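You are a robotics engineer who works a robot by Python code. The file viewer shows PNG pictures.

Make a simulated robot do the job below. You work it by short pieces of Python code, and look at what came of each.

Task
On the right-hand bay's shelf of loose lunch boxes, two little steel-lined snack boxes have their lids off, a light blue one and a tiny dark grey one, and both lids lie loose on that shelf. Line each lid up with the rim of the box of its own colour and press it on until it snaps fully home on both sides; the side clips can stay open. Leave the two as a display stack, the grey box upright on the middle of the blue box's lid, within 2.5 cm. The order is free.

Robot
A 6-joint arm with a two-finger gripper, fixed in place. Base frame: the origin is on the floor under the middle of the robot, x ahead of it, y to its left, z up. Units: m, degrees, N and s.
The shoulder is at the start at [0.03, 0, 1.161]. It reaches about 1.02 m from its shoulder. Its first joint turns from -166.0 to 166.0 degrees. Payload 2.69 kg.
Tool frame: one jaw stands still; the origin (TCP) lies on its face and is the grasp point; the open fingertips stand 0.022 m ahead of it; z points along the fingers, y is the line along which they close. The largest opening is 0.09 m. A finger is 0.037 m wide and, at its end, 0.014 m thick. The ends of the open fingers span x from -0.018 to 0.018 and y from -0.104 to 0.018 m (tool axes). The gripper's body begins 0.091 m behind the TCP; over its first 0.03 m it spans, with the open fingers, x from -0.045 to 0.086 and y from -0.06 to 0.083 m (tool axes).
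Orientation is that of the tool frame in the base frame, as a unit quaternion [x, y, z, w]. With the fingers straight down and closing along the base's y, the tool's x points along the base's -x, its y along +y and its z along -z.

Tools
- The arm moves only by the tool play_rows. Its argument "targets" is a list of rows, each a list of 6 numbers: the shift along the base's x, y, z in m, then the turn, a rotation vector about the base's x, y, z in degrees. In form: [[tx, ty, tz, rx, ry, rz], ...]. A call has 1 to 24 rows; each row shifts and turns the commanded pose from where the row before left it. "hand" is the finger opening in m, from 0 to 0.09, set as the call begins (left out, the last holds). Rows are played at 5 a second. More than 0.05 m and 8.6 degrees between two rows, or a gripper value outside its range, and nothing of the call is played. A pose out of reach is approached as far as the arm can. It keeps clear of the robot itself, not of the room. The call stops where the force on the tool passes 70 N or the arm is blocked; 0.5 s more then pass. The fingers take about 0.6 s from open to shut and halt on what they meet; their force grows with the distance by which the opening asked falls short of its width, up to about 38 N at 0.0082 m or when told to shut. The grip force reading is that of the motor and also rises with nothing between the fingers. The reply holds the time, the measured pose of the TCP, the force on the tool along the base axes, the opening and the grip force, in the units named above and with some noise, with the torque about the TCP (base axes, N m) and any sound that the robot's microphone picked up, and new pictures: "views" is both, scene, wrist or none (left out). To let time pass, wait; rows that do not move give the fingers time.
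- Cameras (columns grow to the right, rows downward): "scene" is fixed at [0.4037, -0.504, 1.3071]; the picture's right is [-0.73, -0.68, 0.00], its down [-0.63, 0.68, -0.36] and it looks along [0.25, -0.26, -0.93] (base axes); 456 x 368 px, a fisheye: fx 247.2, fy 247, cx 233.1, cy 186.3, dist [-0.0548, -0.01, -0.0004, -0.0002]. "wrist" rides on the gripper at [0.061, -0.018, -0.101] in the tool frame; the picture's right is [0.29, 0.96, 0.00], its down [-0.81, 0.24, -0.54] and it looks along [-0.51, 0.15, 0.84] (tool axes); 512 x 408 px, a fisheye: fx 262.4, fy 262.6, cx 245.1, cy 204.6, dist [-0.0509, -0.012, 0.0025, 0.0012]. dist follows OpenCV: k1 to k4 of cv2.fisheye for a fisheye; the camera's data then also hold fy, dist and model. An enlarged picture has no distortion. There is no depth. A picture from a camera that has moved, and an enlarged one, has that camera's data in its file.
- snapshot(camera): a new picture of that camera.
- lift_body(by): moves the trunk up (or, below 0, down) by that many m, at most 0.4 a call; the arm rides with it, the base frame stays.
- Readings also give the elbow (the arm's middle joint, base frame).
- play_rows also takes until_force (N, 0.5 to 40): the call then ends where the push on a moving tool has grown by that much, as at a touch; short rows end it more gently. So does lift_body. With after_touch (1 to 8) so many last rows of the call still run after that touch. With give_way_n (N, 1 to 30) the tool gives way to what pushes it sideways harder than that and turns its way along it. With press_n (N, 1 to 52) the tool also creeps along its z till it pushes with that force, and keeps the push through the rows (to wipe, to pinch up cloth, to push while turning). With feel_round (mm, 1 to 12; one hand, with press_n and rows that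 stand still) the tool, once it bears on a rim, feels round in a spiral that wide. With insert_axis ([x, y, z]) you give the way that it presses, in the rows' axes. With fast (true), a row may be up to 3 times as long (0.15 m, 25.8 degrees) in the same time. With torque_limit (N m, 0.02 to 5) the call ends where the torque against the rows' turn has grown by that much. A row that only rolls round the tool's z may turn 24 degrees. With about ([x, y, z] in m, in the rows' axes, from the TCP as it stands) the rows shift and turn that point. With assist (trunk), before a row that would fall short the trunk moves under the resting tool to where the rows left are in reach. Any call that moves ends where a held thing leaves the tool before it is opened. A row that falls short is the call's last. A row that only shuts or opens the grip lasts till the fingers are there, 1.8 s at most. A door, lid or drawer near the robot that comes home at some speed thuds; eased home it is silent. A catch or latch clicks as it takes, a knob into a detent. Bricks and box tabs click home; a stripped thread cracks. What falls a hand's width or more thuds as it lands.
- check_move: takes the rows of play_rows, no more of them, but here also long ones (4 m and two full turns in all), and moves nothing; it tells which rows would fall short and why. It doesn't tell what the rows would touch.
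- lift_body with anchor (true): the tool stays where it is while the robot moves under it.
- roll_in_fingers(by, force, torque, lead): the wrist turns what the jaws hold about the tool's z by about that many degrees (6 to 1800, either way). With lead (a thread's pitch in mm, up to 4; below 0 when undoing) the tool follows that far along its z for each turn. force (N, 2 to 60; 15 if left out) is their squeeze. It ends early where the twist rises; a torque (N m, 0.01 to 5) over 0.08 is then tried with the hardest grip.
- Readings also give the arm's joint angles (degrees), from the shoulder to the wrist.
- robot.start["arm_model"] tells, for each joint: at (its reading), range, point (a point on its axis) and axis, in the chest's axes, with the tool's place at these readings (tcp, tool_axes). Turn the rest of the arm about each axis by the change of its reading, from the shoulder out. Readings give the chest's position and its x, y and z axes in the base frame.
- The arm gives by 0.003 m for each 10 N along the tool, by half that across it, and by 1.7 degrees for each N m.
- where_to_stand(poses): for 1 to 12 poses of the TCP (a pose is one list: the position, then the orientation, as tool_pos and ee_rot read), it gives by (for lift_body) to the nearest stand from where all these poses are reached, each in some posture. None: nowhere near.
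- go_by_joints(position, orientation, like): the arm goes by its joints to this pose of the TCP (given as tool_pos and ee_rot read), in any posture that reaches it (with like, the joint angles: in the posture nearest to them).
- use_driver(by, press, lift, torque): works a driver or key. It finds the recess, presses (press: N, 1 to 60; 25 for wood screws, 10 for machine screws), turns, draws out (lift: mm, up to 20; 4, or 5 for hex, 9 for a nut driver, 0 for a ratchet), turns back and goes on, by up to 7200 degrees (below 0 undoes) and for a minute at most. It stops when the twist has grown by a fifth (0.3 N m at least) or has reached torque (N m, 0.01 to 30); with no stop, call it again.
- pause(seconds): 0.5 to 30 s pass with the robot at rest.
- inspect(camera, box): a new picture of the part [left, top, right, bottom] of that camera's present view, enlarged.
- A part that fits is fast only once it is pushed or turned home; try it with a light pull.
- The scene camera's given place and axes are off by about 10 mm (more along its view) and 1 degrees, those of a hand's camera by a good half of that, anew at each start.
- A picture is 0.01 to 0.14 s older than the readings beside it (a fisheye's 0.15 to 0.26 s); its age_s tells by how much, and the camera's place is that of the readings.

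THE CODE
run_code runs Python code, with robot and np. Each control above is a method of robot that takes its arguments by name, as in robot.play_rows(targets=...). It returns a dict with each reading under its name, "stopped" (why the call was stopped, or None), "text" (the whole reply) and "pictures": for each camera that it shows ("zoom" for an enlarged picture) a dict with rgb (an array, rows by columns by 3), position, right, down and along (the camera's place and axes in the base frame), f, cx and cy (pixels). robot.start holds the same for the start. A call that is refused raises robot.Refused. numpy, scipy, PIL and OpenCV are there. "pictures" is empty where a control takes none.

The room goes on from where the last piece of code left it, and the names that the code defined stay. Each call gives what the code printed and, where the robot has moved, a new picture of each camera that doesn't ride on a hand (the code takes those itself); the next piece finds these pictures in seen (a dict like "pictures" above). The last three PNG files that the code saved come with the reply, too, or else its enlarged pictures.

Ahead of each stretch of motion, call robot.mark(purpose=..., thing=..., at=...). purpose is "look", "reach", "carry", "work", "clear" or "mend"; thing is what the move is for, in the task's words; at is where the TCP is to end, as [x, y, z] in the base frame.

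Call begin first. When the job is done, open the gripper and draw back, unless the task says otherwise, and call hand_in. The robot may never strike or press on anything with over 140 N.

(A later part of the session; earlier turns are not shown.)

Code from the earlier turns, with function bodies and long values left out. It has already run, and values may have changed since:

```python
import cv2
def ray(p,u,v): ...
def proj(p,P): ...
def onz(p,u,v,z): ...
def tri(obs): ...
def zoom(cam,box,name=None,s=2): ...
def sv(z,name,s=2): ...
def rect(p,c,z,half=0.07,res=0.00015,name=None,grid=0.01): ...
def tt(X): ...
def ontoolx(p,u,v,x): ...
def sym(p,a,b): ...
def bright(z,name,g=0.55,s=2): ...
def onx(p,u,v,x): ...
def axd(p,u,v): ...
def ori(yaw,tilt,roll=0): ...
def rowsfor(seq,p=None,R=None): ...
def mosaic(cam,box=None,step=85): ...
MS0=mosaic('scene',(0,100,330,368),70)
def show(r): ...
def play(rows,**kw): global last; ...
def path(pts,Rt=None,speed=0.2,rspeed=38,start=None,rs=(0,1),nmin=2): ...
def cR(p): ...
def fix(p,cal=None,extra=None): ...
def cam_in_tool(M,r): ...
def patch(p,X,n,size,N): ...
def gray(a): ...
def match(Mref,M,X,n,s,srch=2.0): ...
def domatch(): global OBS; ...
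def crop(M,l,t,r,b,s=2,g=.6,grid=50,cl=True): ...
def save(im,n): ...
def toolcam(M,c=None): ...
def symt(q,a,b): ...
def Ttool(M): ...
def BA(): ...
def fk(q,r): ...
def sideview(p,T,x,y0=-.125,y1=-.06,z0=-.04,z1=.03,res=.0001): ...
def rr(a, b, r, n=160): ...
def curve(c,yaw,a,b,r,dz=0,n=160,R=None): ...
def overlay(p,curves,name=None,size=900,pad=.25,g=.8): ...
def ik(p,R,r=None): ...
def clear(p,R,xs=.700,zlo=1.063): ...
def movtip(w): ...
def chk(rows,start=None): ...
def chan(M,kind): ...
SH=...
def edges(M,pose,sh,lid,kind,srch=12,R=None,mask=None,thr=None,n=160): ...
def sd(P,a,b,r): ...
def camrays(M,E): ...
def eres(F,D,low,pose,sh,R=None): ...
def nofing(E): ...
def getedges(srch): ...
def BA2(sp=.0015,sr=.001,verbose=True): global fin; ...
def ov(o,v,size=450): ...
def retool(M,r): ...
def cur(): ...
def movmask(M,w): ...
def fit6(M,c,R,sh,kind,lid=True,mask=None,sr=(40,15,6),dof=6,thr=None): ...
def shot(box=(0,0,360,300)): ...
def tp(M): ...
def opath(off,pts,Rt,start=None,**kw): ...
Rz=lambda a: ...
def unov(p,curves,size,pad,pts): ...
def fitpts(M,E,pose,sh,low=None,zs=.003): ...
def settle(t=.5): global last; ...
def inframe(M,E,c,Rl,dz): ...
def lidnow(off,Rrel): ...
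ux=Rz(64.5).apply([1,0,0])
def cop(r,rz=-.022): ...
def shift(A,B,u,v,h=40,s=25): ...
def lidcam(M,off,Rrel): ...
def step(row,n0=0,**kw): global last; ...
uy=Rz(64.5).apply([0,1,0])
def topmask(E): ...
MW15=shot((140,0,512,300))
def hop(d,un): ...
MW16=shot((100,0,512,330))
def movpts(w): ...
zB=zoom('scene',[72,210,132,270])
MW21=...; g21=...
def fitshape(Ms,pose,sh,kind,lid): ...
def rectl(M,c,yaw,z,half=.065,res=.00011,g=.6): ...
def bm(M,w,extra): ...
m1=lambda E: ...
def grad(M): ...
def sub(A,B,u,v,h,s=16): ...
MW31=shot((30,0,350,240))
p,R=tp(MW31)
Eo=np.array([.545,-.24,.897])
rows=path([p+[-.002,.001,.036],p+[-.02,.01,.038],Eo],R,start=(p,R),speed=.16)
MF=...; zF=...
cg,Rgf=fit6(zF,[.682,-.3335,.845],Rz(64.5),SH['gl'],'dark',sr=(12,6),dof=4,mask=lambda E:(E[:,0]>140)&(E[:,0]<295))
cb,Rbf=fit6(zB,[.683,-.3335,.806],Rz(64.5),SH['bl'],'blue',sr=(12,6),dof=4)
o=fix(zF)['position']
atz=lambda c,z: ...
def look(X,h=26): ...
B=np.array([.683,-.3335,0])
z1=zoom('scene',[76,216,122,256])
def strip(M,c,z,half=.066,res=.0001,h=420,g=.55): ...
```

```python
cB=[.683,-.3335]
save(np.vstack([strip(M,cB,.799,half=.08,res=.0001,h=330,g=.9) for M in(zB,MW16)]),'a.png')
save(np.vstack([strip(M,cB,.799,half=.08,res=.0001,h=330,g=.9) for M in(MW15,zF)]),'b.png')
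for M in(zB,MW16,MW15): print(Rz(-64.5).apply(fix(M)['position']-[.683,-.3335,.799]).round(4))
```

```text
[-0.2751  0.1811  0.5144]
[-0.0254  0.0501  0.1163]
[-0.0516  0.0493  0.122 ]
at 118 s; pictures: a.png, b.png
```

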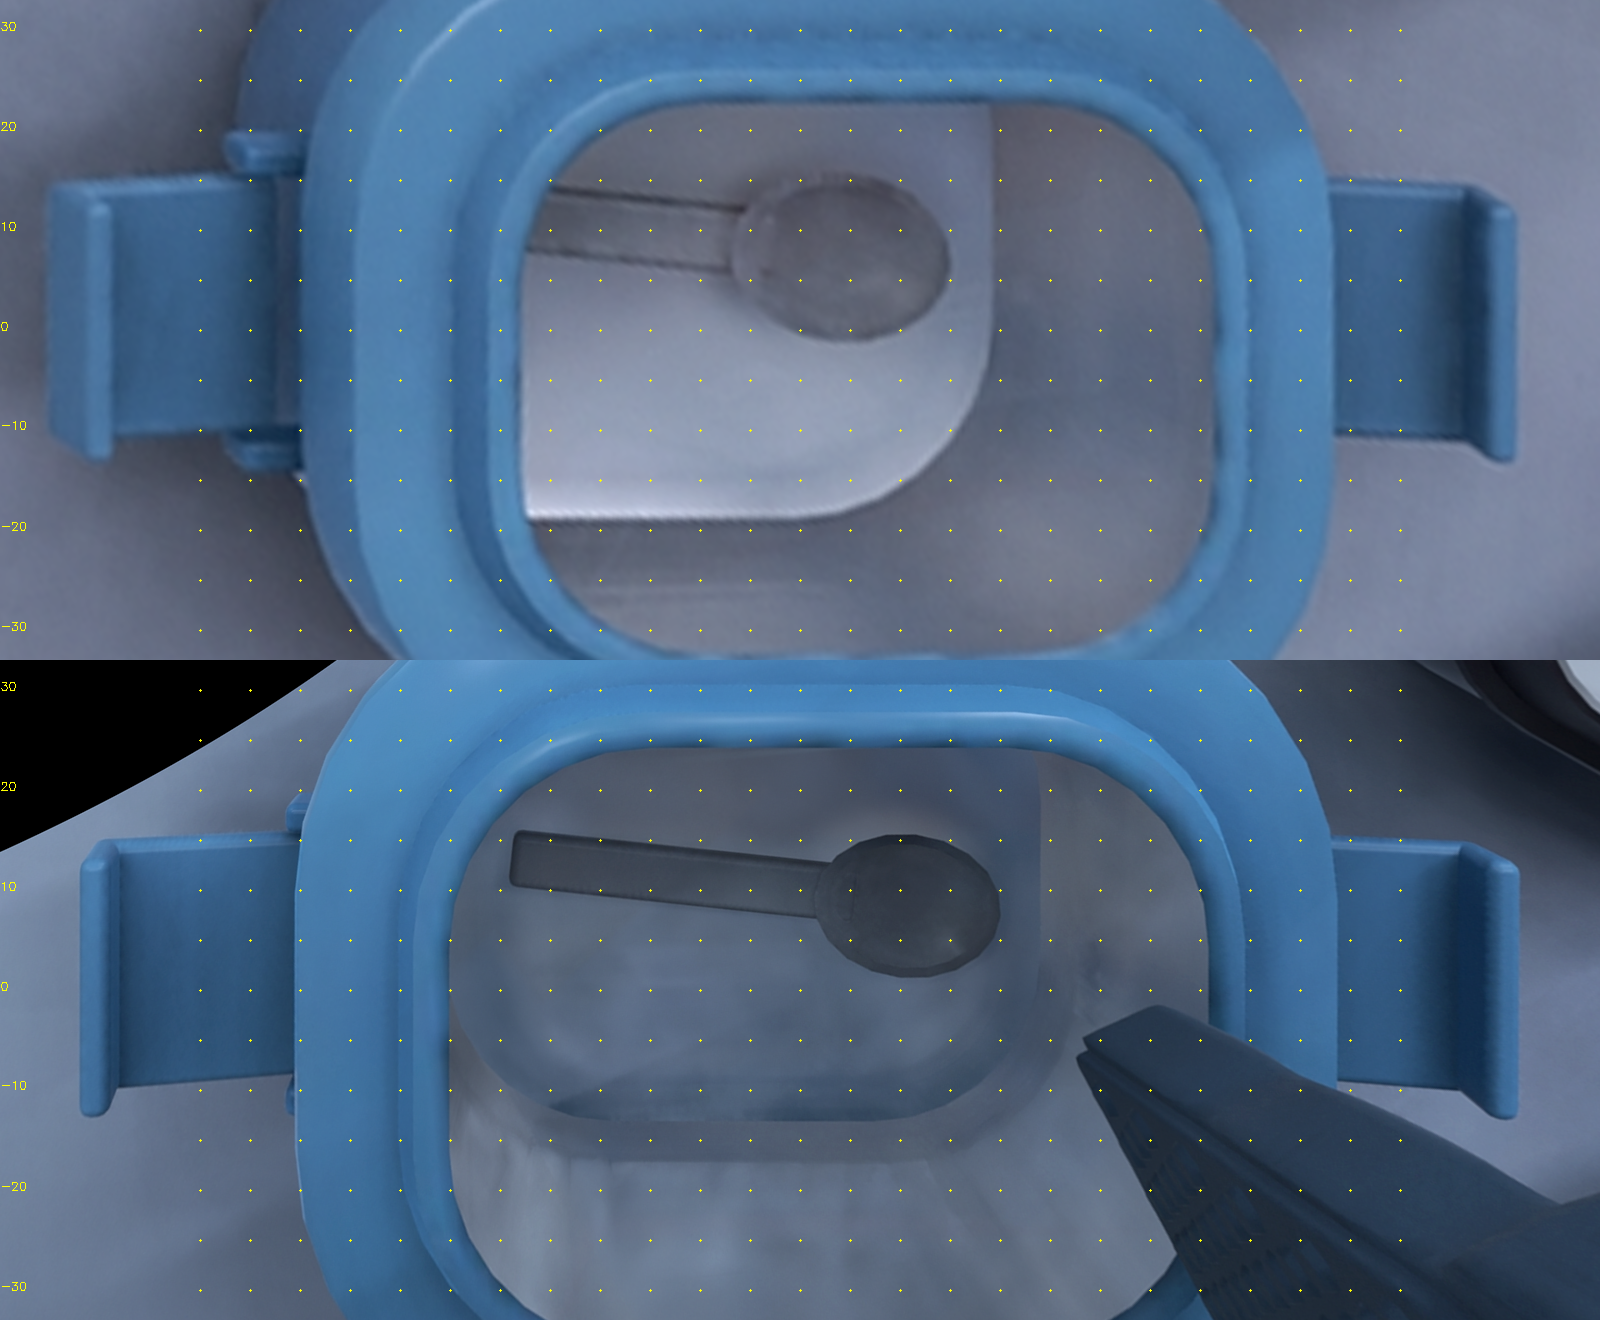

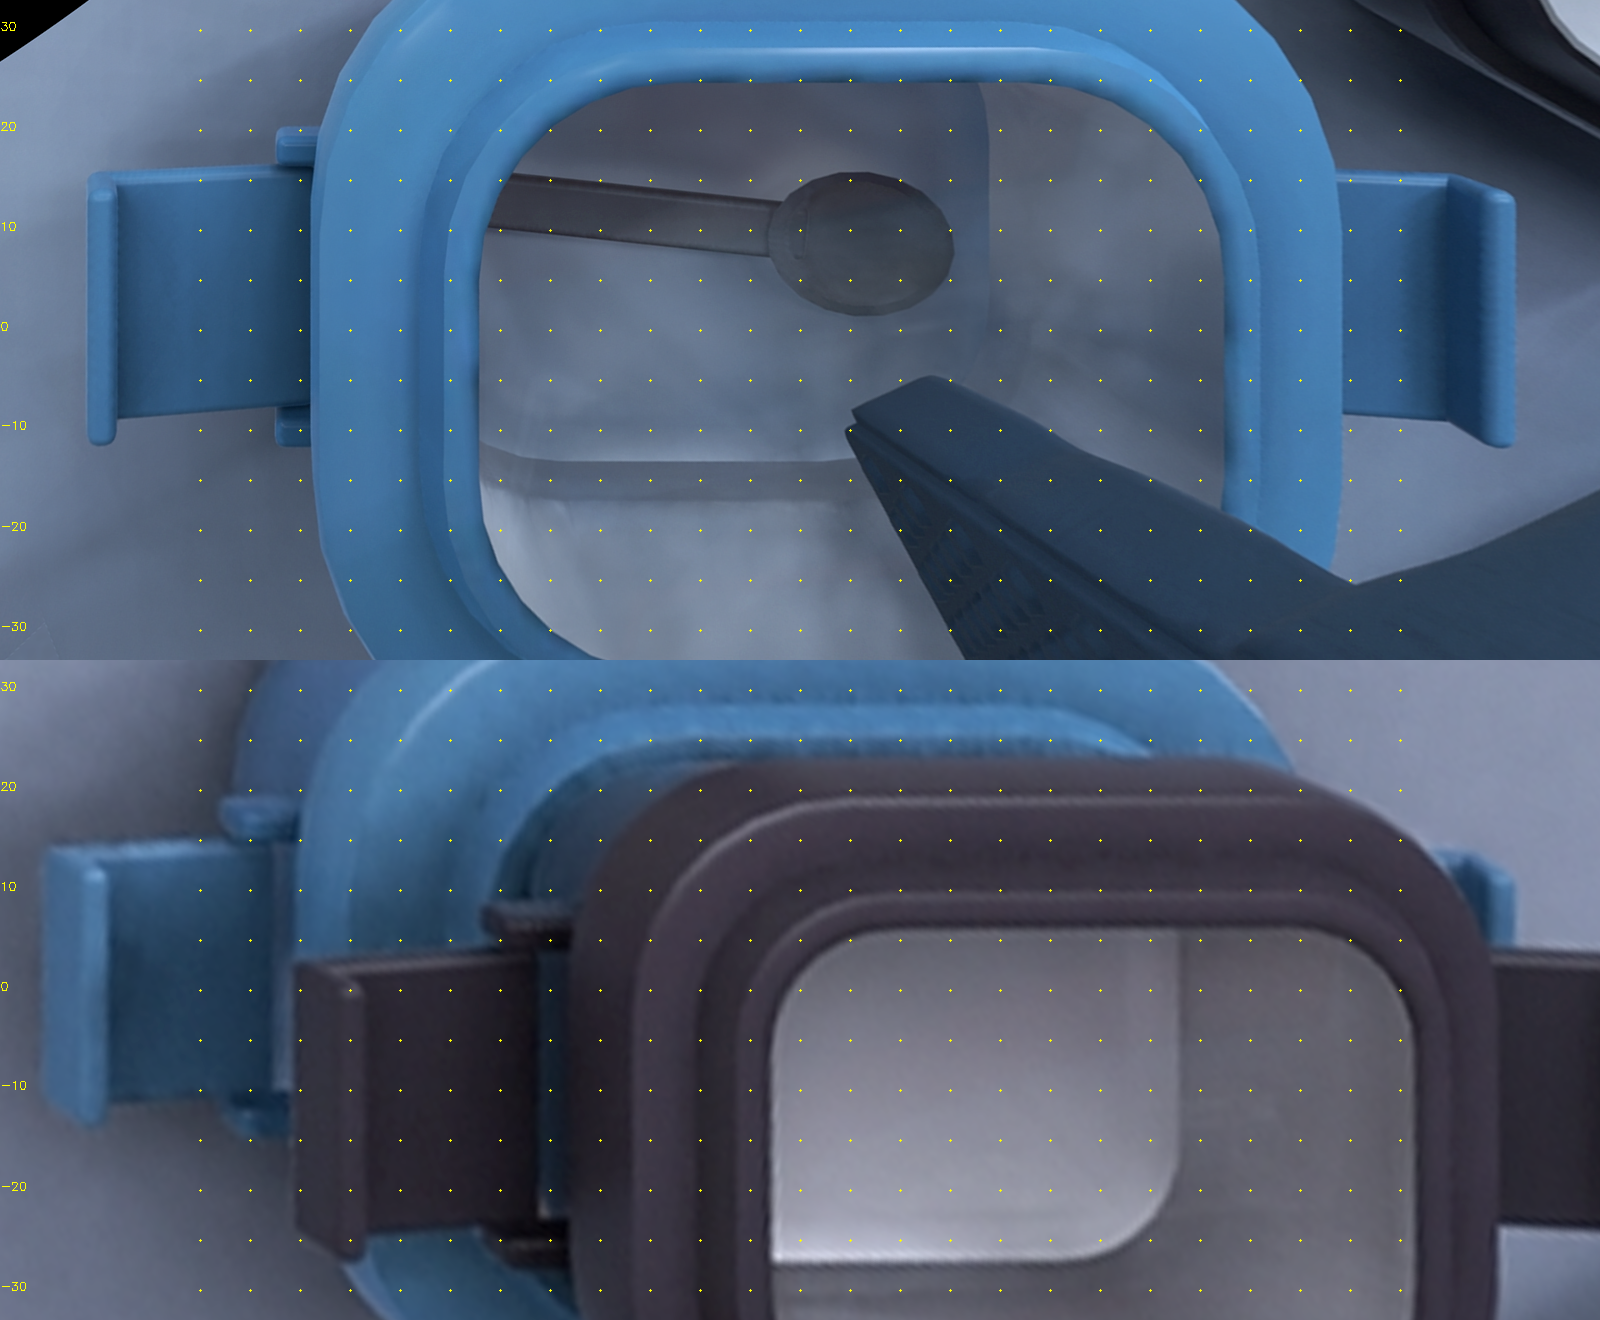

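```python
from PIL import Image
r = robot.snapshot(camera="scene")
s = r["pictures"]["scene"]
r2 = robot.snapshot(camera="wrist")
w = r2["pictures"]["wrist"]
Image.fromarray(np.asarray(s["rgb"]).astype(np.uint8)).resize((912,736), Image.LANCZOS).save("final_scene.png")
Image.fromarray(np.asarray(w["rgb"]).astype(np.uint8)).resize((1024,816), Image.LANCZOS).save("final_wrist.png")
print(r2["text"][:800])
```

```text
taken
at 118 s; pictures: final_scene.png, final_wrist.png
```

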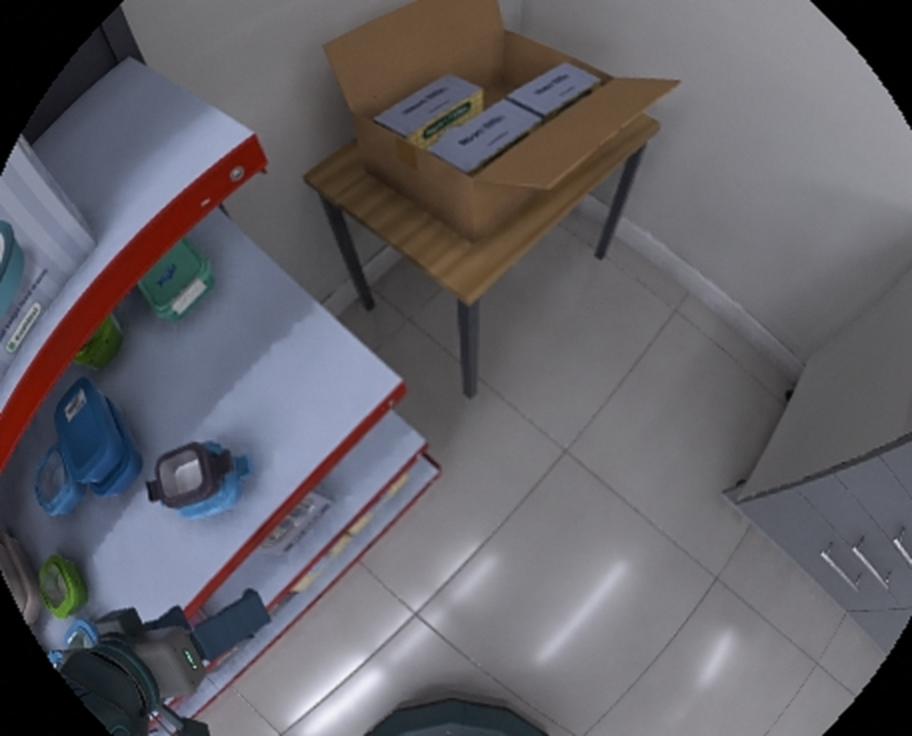

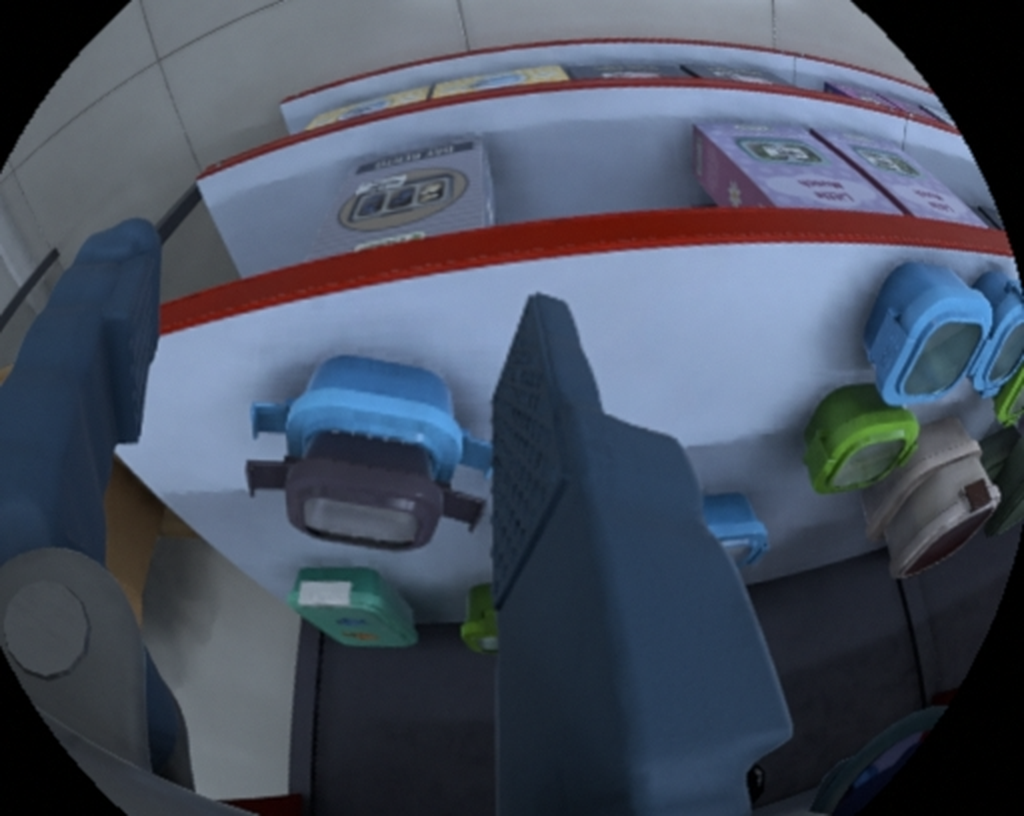

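Request:
hand_in()

```text
Handed in.
```

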